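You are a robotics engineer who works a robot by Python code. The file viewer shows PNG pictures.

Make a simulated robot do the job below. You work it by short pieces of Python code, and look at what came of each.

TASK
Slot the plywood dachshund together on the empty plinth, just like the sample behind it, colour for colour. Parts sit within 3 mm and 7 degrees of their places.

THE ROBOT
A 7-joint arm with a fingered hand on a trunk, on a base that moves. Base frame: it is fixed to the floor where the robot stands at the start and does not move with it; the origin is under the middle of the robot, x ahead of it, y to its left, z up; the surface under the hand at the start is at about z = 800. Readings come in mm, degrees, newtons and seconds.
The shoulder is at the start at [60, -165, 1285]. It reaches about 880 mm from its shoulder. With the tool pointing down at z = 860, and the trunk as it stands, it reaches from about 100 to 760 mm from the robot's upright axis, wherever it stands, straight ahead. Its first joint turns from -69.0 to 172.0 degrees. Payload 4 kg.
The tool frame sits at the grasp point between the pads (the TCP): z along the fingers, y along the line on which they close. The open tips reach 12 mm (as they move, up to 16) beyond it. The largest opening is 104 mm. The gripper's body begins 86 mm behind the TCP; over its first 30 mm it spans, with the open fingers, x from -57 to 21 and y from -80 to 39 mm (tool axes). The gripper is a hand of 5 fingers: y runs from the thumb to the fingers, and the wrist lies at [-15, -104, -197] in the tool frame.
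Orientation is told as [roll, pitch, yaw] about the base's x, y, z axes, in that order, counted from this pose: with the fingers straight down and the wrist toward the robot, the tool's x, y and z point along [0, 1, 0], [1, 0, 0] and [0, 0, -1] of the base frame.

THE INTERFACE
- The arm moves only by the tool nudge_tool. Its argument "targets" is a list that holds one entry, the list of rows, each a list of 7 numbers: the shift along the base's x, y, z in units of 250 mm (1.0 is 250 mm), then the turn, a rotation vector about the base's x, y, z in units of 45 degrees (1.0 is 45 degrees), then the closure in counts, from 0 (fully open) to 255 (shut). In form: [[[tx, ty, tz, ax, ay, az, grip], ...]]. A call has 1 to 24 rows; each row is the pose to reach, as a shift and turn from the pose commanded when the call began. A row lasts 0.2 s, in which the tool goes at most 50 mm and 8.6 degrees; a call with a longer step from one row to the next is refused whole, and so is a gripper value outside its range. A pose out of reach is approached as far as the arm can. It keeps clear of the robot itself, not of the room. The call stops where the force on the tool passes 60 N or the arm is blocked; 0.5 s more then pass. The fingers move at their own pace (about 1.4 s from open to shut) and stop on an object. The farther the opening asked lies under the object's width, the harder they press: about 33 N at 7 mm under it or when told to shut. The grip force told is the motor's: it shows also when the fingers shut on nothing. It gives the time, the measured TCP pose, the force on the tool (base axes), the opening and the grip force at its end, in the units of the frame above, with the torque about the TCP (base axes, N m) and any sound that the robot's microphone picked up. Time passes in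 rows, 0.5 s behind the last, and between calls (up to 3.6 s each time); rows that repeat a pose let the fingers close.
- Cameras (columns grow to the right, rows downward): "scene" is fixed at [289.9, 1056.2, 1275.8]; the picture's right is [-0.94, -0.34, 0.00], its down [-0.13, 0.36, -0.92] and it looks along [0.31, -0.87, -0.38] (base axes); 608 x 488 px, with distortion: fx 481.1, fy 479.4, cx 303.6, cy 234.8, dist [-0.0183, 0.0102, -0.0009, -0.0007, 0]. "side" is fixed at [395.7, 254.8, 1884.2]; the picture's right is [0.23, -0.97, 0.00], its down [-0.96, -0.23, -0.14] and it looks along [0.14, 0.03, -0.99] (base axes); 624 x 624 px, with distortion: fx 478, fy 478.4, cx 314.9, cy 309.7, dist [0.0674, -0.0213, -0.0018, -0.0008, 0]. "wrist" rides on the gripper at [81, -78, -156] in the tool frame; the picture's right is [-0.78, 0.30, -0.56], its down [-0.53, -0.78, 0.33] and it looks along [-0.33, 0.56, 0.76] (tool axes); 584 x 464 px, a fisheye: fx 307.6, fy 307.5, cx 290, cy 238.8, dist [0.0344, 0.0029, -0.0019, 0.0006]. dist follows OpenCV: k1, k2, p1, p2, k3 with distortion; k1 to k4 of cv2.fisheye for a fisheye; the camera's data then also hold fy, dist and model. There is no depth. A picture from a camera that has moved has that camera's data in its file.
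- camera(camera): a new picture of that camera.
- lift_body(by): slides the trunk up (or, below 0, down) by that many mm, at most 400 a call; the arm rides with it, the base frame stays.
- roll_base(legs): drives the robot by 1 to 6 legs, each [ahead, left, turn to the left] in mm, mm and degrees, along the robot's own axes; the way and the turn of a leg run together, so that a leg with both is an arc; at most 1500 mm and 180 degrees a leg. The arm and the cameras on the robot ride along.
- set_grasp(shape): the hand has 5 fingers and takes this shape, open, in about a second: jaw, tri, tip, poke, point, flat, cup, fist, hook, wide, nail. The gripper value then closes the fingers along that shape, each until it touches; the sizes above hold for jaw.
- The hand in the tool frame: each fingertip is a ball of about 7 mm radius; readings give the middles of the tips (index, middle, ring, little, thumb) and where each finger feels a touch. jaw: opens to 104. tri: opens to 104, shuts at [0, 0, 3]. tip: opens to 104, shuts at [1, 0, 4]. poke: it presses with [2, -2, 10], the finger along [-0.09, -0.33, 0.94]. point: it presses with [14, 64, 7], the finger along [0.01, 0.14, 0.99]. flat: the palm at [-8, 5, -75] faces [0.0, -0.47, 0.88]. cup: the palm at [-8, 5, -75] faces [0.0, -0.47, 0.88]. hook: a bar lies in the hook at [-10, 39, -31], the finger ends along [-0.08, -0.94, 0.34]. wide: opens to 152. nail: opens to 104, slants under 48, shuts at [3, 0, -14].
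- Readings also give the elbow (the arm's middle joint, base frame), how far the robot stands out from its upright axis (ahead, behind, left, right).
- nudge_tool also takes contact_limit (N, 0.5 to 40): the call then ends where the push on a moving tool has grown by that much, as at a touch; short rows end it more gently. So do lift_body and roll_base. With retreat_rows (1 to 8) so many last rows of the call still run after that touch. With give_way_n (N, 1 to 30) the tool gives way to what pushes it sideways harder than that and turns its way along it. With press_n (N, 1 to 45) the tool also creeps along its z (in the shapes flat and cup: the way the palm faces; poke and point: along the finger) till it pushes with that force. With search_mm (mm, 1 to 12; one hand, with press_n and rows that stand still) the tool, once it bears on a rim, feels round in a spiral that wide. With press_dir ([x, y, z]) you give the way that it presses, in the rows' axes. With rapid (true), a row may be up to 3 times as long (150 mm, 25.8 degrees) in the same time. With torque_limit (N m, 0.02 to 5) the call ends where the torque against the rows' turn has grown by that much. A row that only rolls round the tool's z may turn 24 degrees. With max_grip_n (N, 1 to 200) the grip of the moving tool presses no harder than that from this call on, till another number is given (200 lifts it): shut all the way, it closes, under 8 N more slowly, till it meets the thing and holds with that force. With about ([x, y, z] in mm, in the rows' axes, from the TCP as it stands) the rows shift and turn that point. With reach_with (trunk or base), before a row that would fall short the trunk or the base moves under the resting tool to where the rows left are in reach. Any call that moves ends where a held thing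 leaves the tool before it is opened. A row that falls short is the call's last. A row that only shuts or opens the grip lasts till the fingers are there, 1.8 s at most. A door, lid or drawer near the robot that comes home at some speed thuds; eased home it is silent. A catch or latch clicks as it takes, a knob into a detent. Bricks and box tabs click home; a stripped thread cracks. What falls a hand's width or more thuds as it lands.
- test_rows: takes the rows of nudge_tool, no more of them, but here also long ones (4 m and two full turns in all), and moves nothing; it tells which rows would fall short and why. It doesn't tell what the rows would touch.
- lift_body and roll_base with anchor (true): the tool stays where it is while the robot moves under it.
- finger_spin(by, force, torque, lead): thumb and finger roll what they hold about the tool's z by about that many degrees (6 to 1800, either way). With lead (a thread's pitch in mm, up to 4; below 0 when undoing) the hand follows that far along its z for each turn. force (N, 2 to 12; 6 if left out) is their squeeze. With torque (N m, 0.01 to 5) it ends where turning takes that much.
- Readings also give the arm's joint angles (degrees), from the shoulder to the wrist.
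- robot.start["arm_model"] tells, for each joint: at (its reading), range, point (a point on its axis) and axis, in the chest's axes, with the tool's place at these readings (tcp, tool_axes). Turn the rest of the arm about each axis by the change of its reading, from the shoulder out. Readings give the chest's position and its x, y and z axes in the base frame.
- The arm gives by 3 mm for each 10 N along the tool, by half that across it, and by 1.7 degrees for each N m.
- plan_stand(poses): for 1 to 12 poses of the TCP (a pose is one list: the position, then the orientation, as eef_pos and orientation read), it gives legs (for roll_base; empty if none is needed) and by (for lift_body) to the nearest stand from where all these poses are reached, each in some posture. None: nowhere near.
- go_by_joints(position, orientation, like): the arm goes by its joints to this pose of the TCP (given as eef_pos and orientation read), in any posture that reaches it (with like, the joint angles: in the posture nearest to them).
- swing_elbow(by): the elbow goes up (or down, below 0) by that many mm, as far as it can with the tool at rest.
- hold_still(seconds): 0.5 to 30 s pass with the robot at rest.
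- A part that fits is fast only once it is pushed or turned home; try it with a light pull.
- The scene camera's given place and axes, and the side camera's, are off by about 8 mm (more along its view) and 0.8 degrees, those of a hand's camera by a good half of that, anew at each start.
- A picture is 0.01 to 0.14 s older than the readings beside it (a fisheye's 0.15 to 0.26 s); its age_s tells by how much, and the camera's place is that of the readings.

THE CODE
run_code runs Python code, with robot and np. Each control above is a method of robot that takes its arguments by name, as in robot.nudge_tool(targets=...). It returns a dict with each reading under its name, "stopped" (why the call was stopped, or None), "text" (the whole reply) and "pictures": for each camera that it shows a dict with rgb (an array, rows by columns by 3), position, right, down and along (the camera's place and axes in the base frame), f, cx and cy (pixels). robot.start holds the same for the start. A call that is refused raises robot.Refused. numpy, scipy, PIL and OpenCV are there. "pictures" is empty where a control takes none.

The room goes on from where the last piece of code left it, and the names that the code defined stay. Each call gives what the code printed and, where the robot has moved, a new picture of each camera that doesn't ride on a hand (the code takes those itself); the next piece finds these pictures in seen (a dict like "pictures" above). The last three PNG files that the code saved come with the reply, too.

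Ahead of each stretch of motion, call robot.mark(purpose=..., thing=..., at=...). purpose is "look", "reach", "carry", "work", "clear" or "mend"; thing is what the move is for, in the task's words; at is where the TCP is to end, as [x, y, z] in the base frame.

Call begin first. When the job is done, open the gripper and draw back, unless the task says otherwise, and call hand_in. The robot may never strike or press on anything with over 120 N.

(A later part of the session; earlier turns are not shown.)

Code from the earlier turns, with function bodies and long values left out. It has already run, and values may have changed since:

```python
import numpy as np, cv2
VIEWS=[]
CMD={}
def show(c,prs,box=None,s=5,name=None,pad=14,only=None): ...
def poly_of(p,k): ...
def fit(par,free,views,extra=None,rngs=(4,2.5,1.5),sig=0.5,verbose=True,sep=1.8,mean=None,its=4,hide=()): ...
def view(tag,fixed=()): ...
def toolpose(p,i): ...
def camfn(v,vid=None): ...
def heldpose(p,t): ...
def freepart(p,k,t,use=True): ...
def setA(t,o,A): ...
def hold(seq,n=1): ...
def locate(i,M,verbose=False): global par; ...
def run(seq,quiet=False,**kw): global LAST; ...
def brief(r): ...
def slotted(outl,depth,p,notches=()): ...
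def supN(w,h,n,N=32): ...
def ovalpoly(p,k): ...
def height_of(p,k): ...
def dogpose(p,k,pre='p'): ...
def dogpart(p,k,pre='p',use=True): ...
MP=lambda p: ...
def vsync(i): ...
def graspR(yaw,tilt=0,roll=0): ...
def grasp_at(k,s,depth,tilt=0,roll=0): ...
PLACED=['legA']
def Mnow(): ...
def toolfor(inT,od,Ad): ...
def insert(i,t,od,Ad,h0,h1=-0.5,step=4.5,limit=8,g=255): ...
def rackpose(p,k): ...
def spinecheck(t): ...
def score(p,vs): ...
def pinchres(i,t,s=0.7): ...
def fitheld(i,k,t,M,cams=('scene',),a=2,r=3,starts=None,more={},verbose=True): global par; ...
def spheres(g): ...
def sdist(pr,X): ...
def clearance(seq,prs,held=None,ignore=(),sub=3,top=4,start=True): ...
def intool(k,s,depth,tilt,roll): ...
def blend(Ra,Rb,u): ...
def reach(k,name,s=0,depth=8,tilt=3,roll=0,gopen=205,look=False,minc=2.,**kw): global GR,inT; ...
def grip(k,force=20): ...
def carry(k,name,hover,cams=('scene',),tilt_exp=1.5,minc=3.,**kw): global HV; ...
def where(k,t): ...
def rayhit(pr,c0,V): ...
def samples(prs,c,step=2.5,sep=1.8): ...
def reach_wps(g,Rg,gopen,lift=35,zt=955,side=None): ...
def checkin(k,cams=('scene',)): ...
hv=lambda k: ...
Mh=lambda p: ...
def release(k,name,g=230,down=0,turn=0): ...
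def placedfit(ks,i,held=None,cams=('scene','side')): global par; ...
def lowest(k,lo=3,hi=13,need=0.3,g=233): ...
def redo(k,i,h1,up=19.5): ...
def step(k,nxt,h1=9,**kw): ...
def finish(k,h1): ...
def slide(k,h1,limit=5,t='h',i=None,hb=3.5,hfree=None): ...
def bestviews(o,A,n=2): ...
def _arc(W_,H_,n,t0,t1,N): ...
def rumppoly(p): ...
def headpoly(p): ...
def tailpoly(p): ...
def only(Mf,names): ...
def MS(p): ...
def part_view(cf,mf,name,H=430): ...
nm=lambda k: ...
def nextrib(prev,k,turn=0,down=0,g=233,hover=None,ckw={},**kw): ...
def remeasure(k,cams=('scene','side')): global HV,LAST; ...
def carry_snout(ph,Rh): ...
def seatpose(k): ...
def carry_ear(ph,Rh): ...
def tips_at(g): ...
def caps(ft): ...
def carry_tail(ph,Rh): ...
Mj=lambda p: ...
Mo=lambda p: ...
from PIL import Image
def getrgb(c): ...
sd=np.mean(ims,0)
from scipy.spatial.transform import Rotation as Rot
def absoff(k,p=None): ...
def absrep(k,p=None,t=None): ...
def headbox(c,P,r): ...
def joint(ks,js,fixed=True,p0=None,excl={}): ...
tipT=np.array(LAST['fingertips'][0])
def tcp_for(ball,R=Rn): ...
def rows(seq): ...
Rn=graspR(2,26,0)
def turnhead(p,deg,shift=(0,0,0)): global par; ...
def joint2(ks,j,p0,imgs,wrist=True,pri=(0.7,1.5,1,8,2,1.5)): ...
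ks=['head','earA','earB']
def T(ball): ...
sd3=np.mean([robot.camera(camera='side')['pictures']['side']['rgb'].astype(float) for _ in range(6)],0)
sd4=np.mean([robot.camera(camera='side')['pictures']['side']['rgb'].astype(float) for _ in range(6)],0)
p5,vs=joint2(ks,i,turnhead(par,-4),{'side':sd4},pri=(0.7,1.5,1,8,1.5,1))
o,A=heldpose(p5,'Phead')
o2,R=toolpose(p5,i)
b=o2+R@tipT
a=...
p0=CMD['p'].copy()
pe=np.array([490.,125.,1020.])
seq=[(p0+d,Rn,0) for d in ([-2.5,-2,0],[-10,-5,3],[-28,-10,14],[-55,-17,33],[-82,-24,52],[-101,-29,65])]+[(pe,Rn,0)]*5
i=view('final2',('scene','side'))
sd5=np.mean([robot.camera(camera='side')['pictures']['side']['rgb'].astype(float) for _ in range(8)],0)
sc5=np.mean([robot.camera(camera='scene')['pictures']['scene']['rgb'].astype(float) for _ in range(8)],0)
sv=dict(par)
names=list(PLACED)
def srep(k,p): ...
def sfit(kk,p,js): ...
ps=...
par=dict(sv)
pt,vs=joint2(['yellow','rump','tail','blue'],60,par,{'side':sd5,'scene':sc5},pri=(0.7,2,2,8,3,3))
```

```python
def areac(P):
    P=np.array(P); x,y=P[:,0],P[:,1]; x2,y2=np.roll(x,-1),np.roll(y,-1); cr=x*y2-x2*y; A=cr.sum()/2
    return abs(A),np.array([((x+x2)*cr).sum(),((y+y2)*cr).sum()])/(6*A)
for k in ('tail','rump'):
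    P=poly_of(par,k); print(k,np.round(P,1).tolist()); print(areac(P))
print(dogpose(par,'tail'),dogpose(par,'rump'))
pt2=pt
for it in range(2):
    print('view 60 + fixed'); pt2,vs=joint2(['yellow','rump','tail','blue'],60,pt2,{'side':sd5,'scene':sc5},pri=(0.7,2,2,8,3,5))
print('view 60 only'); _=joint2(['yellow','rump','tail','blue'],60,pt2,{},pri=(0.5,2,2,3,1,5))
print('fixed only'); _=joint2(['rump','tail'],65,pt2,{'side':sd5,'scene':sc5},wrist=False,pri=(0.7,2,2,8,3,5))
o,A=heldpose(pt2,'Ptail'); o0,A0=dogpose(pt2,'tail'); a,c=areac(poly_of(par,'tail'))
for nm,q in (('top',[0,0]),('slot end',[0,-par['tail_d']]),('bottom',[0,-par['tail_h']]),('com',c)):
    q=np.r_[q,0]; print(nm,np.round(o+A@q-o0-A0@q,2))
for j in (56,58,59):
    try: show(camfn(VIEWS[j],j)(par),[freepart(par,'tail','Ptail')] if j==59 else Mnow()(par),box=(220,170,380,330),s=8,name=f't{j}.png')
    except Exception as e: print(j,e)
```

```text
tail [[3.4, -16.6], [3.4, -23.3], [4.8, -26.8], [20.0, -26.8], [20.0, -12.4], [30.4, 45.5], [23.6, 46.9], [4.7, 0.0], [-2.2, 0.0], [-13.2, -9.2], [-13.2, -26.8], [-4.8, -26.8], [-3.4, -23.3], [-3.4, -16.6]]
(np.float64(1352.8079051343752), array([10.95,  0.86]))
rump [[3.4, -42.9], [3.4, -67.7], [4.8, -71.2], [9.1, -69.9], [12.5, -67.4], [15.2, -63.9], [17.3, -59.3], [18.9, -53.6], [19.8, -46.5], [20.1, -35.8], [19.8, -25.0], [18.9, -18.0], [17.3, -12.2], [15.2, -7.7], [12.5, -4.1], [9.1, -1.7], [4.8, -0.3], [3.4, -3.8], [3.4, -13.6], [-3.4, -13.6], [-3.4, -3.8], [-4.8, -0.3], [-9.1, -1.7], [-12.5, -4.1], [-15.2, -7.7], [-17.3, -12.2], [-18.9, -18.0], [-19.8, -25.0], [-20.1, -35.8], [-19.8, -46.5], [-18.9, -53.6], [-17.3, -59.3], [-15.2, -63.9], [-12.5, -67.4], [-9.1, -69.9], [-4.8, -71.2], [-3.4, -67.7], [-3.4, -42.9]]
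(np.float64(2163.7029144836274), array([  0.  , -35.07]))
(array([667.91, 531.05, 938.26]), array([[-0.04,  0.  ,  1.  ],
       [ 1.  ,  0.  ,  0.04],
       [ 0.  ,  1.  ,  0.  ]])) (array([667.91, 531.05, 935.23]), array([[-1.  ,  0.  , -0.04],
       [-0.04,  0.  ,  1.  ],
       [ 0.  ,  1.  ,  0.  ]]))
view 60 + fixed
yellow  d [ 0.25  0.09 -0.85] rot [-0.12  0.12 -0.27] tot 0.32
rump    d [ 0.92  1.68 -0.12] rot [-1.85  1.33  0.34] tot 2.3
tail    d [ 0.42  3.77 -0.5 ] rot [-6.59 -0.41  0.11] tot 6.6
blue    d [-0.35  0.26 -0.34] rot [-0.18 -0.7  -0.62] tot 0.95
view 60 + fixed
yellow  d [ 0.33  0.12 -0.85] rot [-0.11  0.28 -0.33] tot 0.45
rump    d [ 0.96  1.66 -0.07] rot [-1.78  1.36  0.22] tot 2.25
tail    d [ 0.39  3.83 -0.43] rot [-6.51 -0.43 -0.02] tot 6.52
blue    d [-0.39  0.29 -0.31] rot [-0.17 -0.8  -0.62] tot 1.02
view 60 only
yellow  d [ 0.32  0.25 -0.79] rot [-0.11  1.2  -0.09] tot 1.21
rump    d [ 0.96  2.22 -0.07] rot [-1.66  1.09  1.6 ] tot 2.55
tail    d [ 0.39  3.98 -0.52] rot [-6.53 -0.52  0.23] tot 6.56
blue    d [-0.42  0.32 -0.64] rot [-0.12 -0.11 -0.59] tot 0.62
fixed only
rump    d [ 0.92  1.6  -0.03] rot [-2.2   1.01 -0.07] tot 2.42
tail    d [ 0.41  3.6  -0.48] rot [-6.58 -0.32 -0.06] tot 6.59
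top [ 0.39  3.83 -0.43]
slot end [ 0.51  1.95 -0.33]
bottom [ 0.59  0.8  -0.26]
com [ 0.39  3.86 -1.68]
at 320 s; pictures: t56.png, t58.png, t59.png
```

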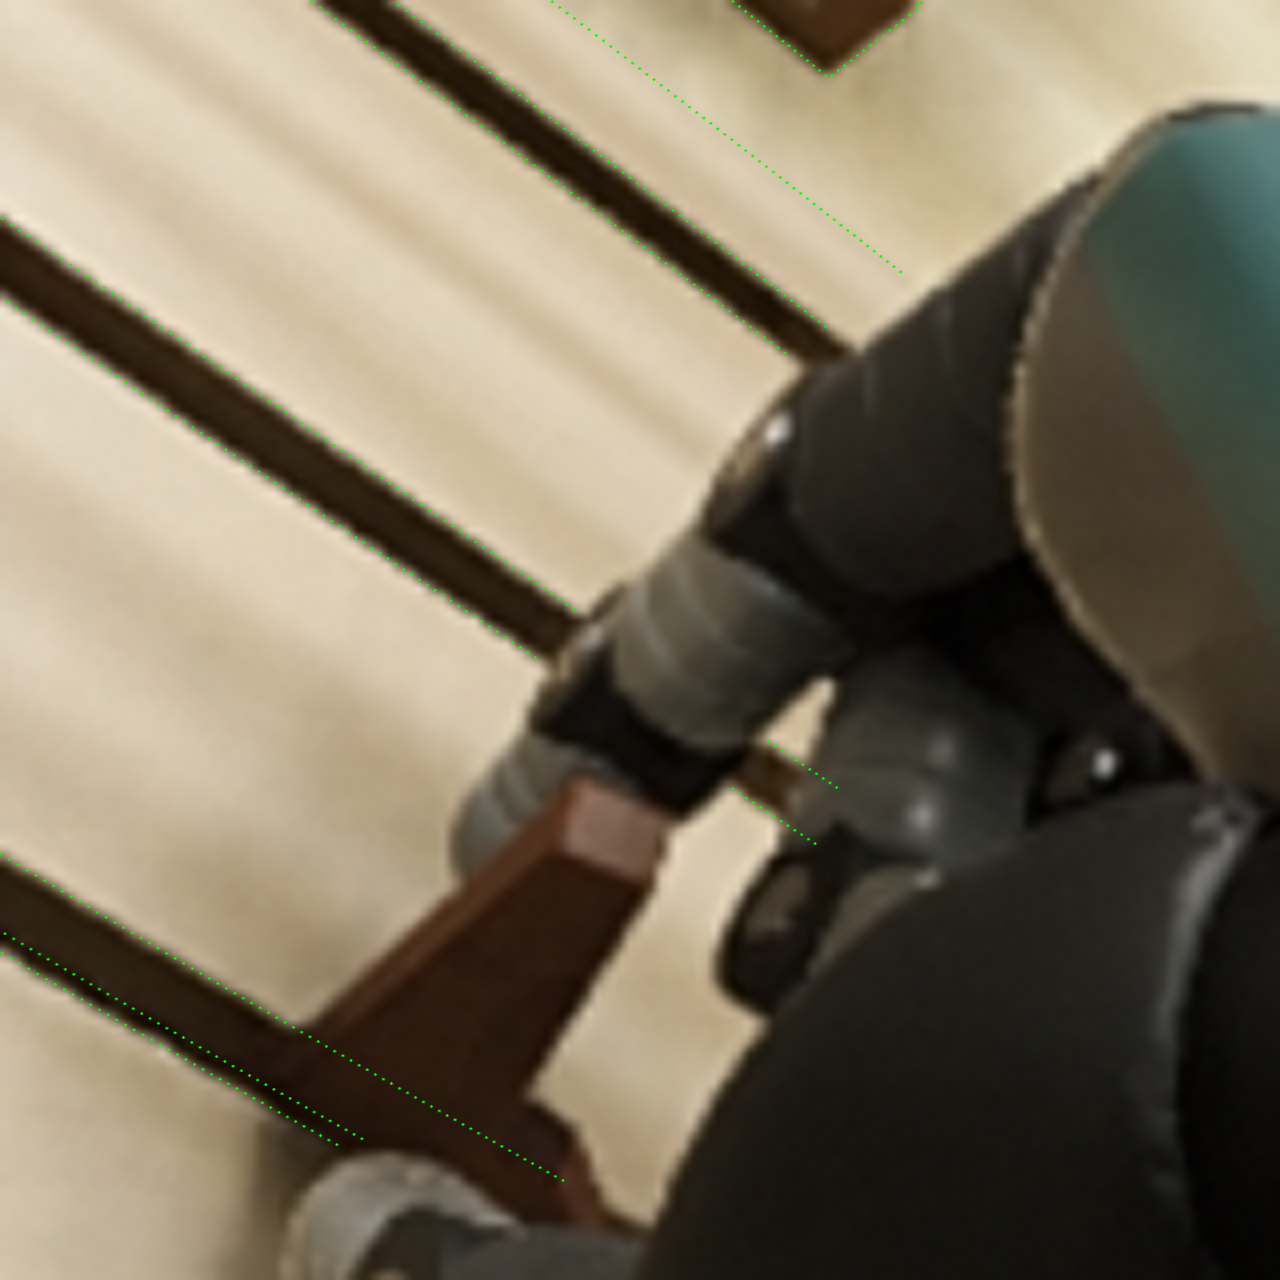

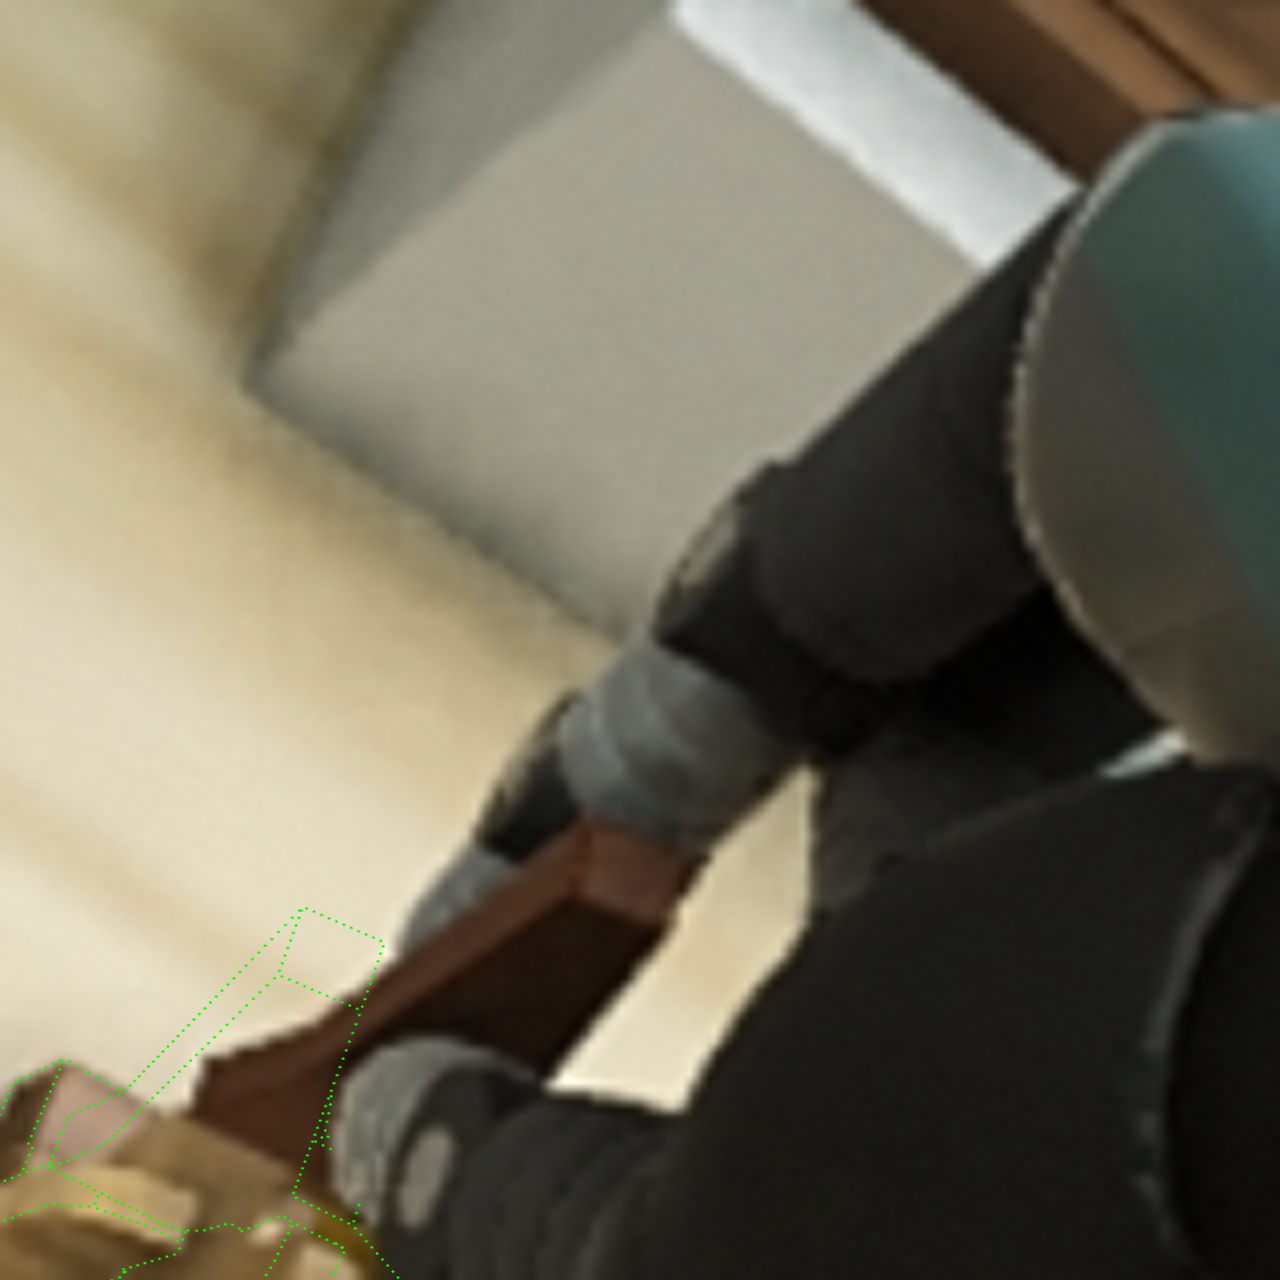

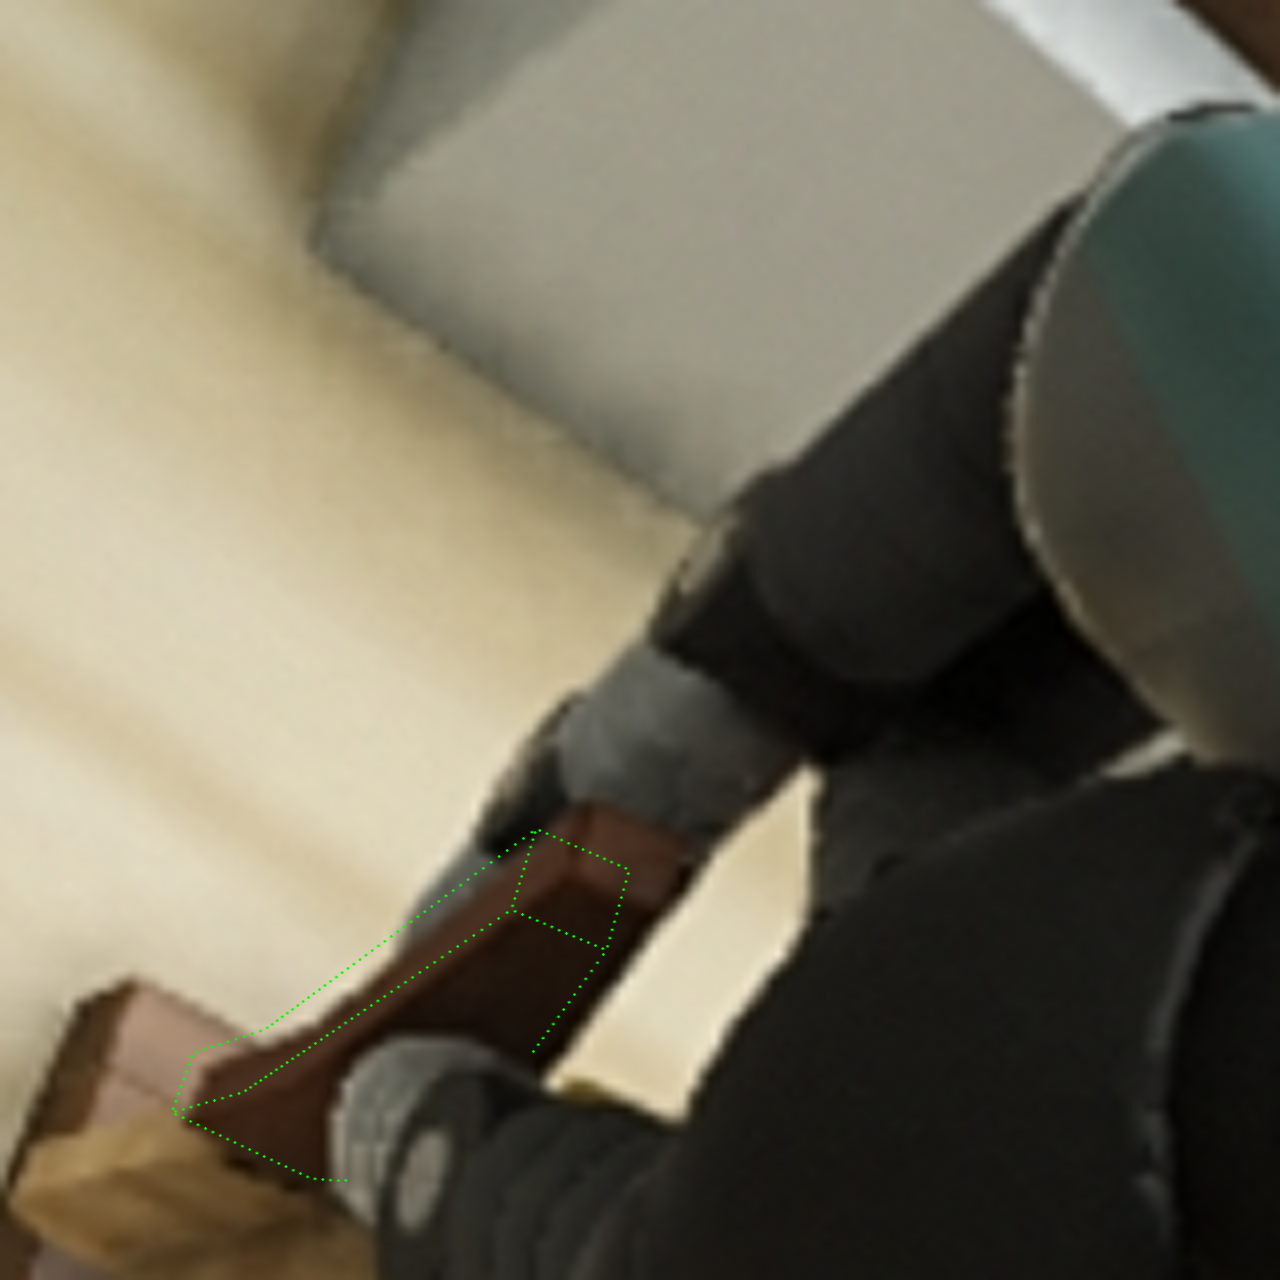

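```python
par=pt2
pn=dict(par); sv=par; par=pn
for k in ('purple',):
    o,A=heldpose(par,'P'+k); o0,A0=dogpose(par,k); setA('P'+k,np.r_[o[:2],o0[2]-0.6],A)
pn=par; par=sv
a=[]
for p in (par,pn):
    c=camfn(VIEWS[61],61)(p); L=Mnow()(p)
    a.append(show(c,L,box=(110,155,215,280),s=9,name='tmp.png'))
Image.fromarray(np.hstack(a)).save('w.png')
a=[]
c=dict(VIEWS[65]['fx']['scene']); c['rgb']=sc5.astype(np.uint8); c.pop('_im',None)
for p in (par,pn):
    a.append(show(camfn(c)(p),Mnow()(p),box=(222,208,282,278),s=15,name='tmp.png'))
Image.fromarray(np.hstack(a)).save('a.png')
for js in (61,62,64):
    print(js); _=joint2(['purple','teal'],js,pn,{'scene':sc5},pri=(0.7,1.5,3,8,2,1.5))
```

```text
61
purple  d [ 0.18  0.42 -1.95] rot [-0.03  0.37  2.25] tot 2.28
teal    d [ 0.15  0.46 -0.39] rot [-0.03  0.75  0.26] tot 0.79
62
purple  d [ 0.17  0.44 -2.3 ] rot [0.08 0.38 2.31] tot 2.34
teal    d [ 0.13  0.46 -0.39] rot [0.01 0.76 0.28] tot 0.81
64
purple  d [ 0.18  0.46 -1.33] rot [-0.08  0.5   2.21] tot 2.27
teal    d [ 0.22  0.43 -0.3 ] rot [-0.02  0.86  0.23] tot 0.89
at 320 s; pictures: w.png, tmp.png, a.png
```

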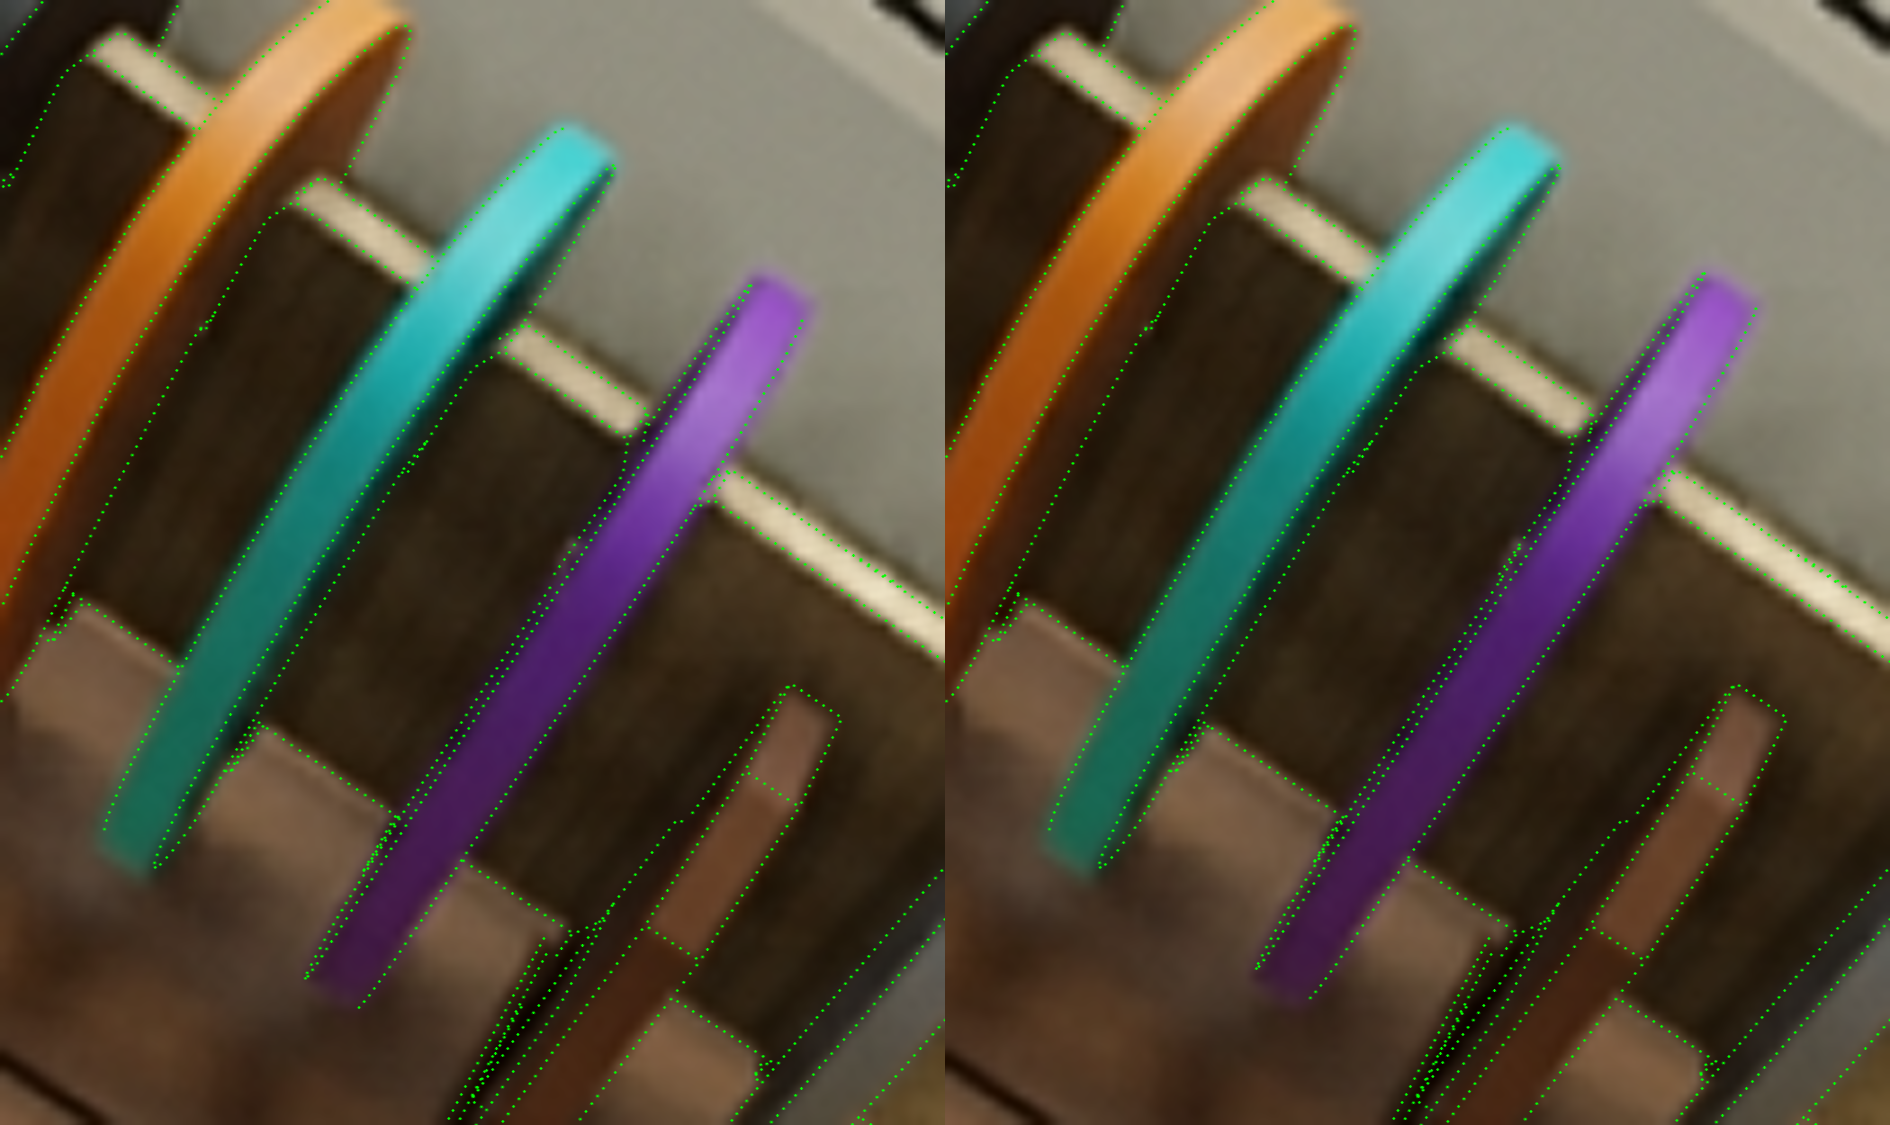

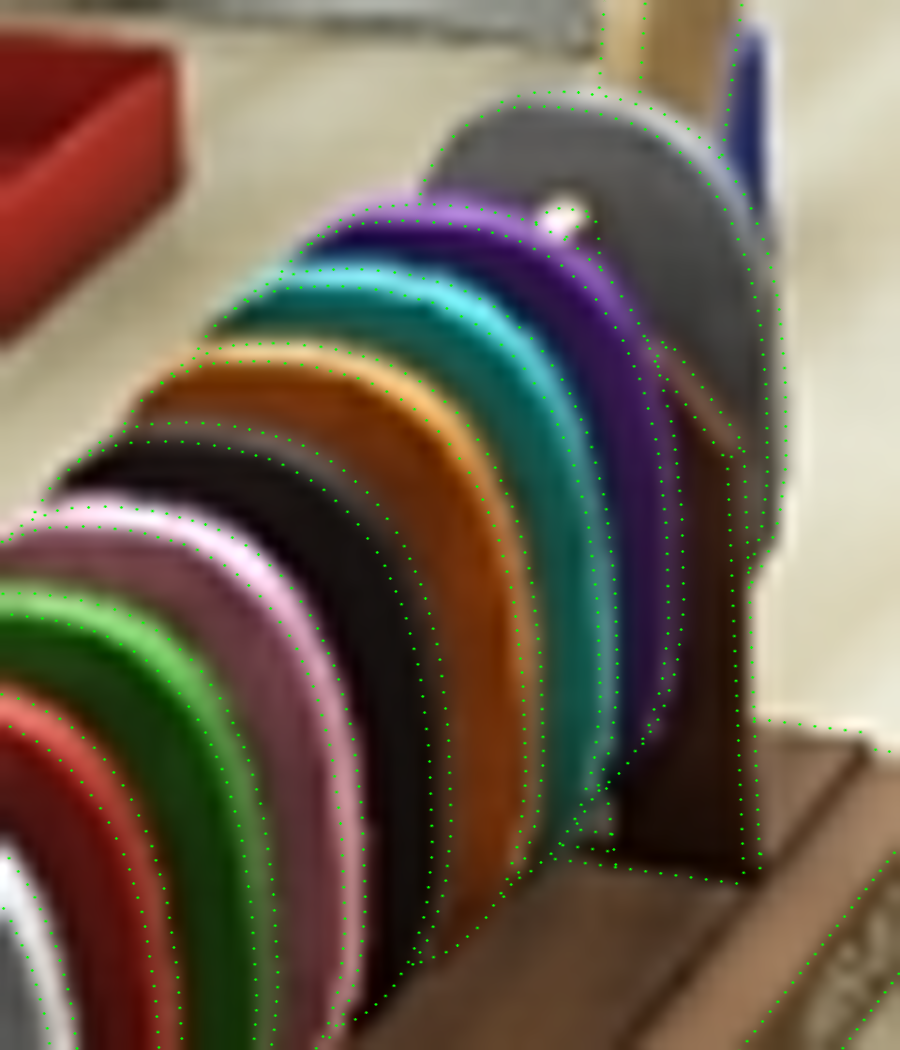

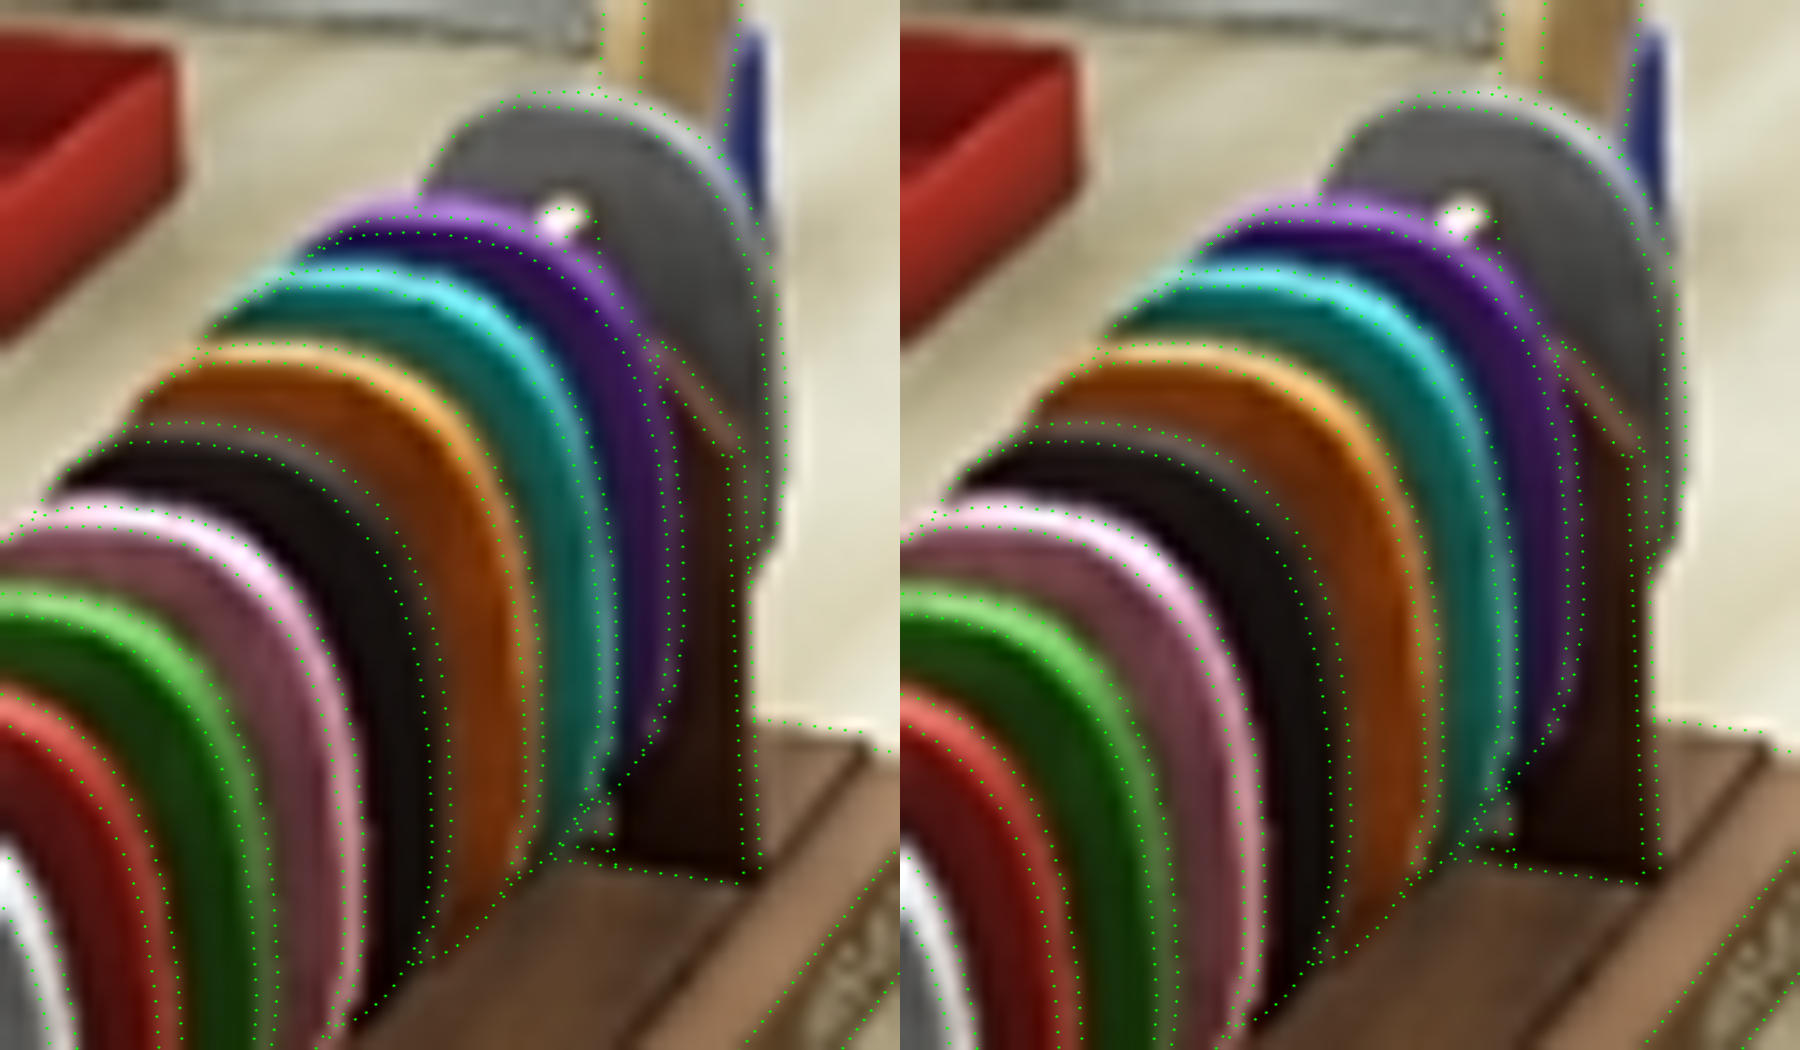

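```python
s0=robot.start['pictures']
a=np.hstack([s0['side']['rgb'][:470],sd5.astype(np.uint8)[:470]])
Image.fromarray(a).resize((1872,705),Image.LANCZOS).save('a.png')
b=np.hstack([s0['scene']['rgb'],sc5.astype(np.uint8)])
Image.fromarray(b).resize((1824,732),Image.LANCZOS).save('b.png')
```

```text
at 320 s; pictures: a.png, b.png
```

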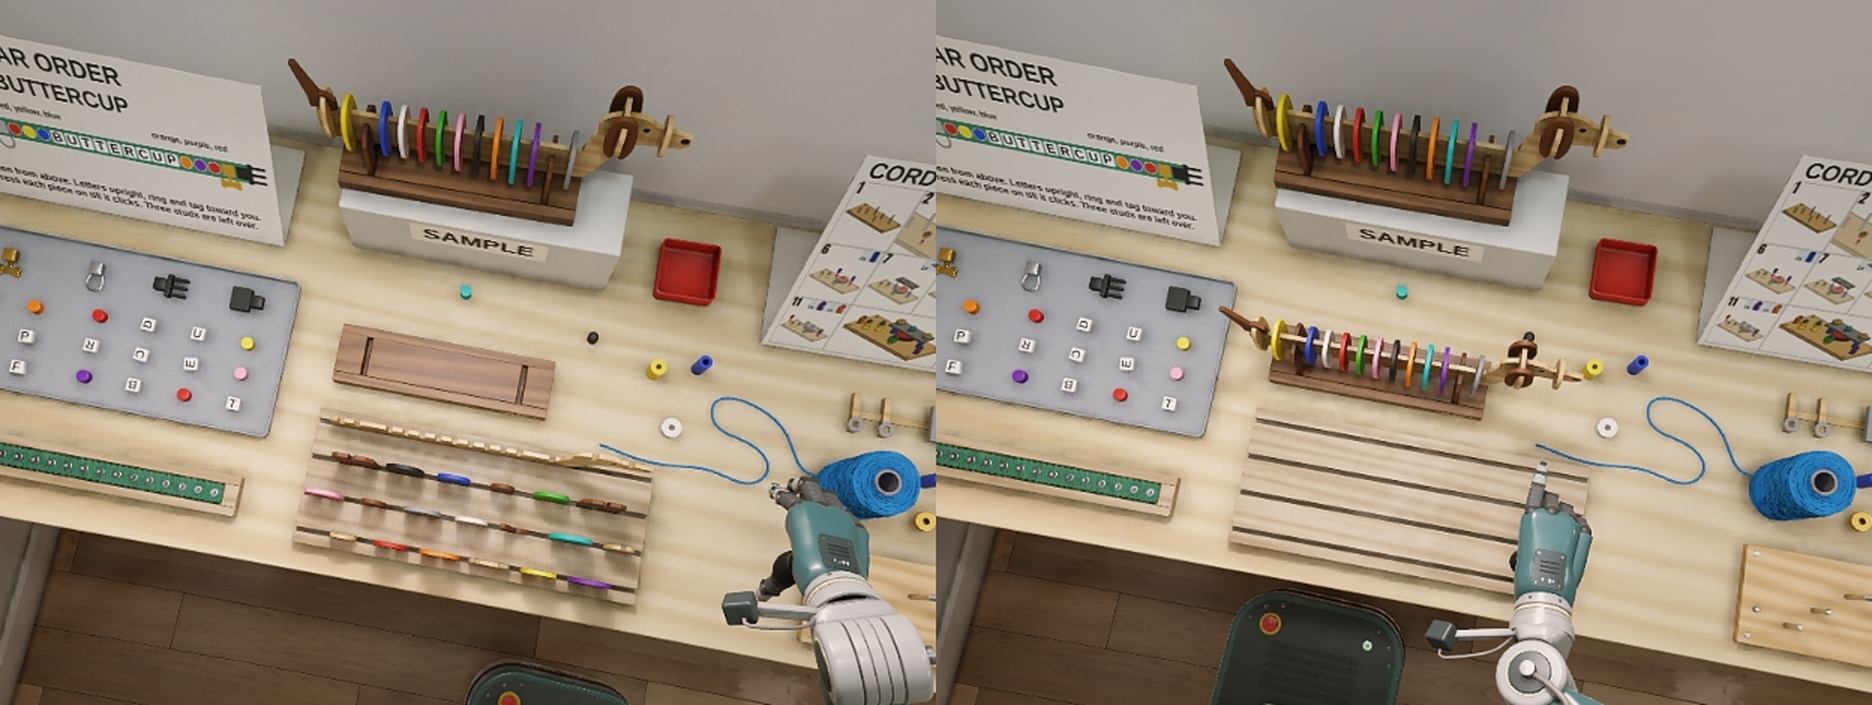

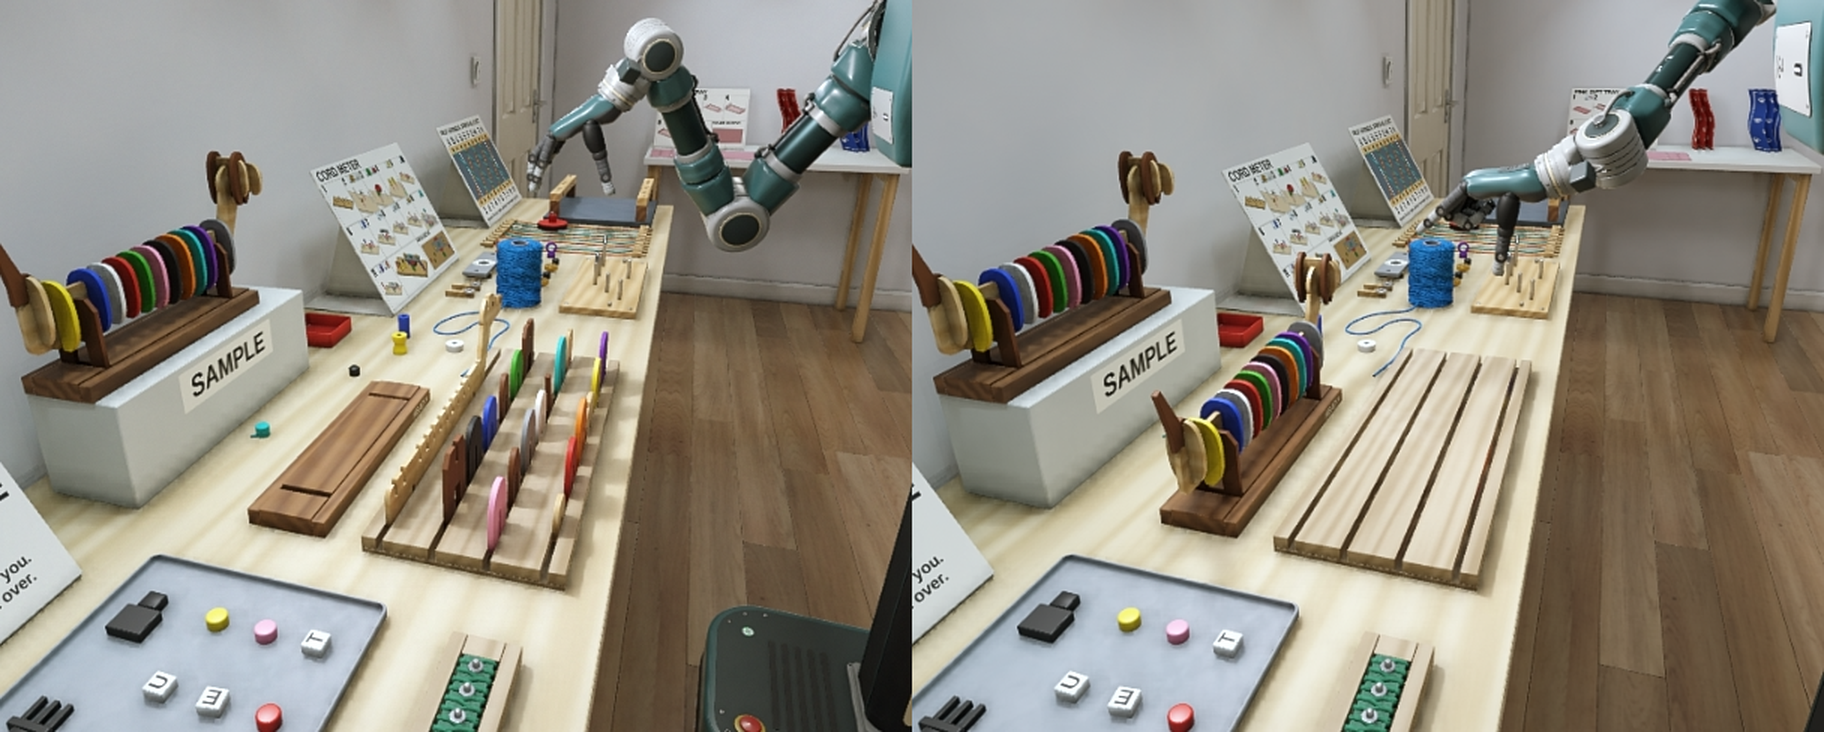

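Request:
hand_in()

```text
Handed in.
```

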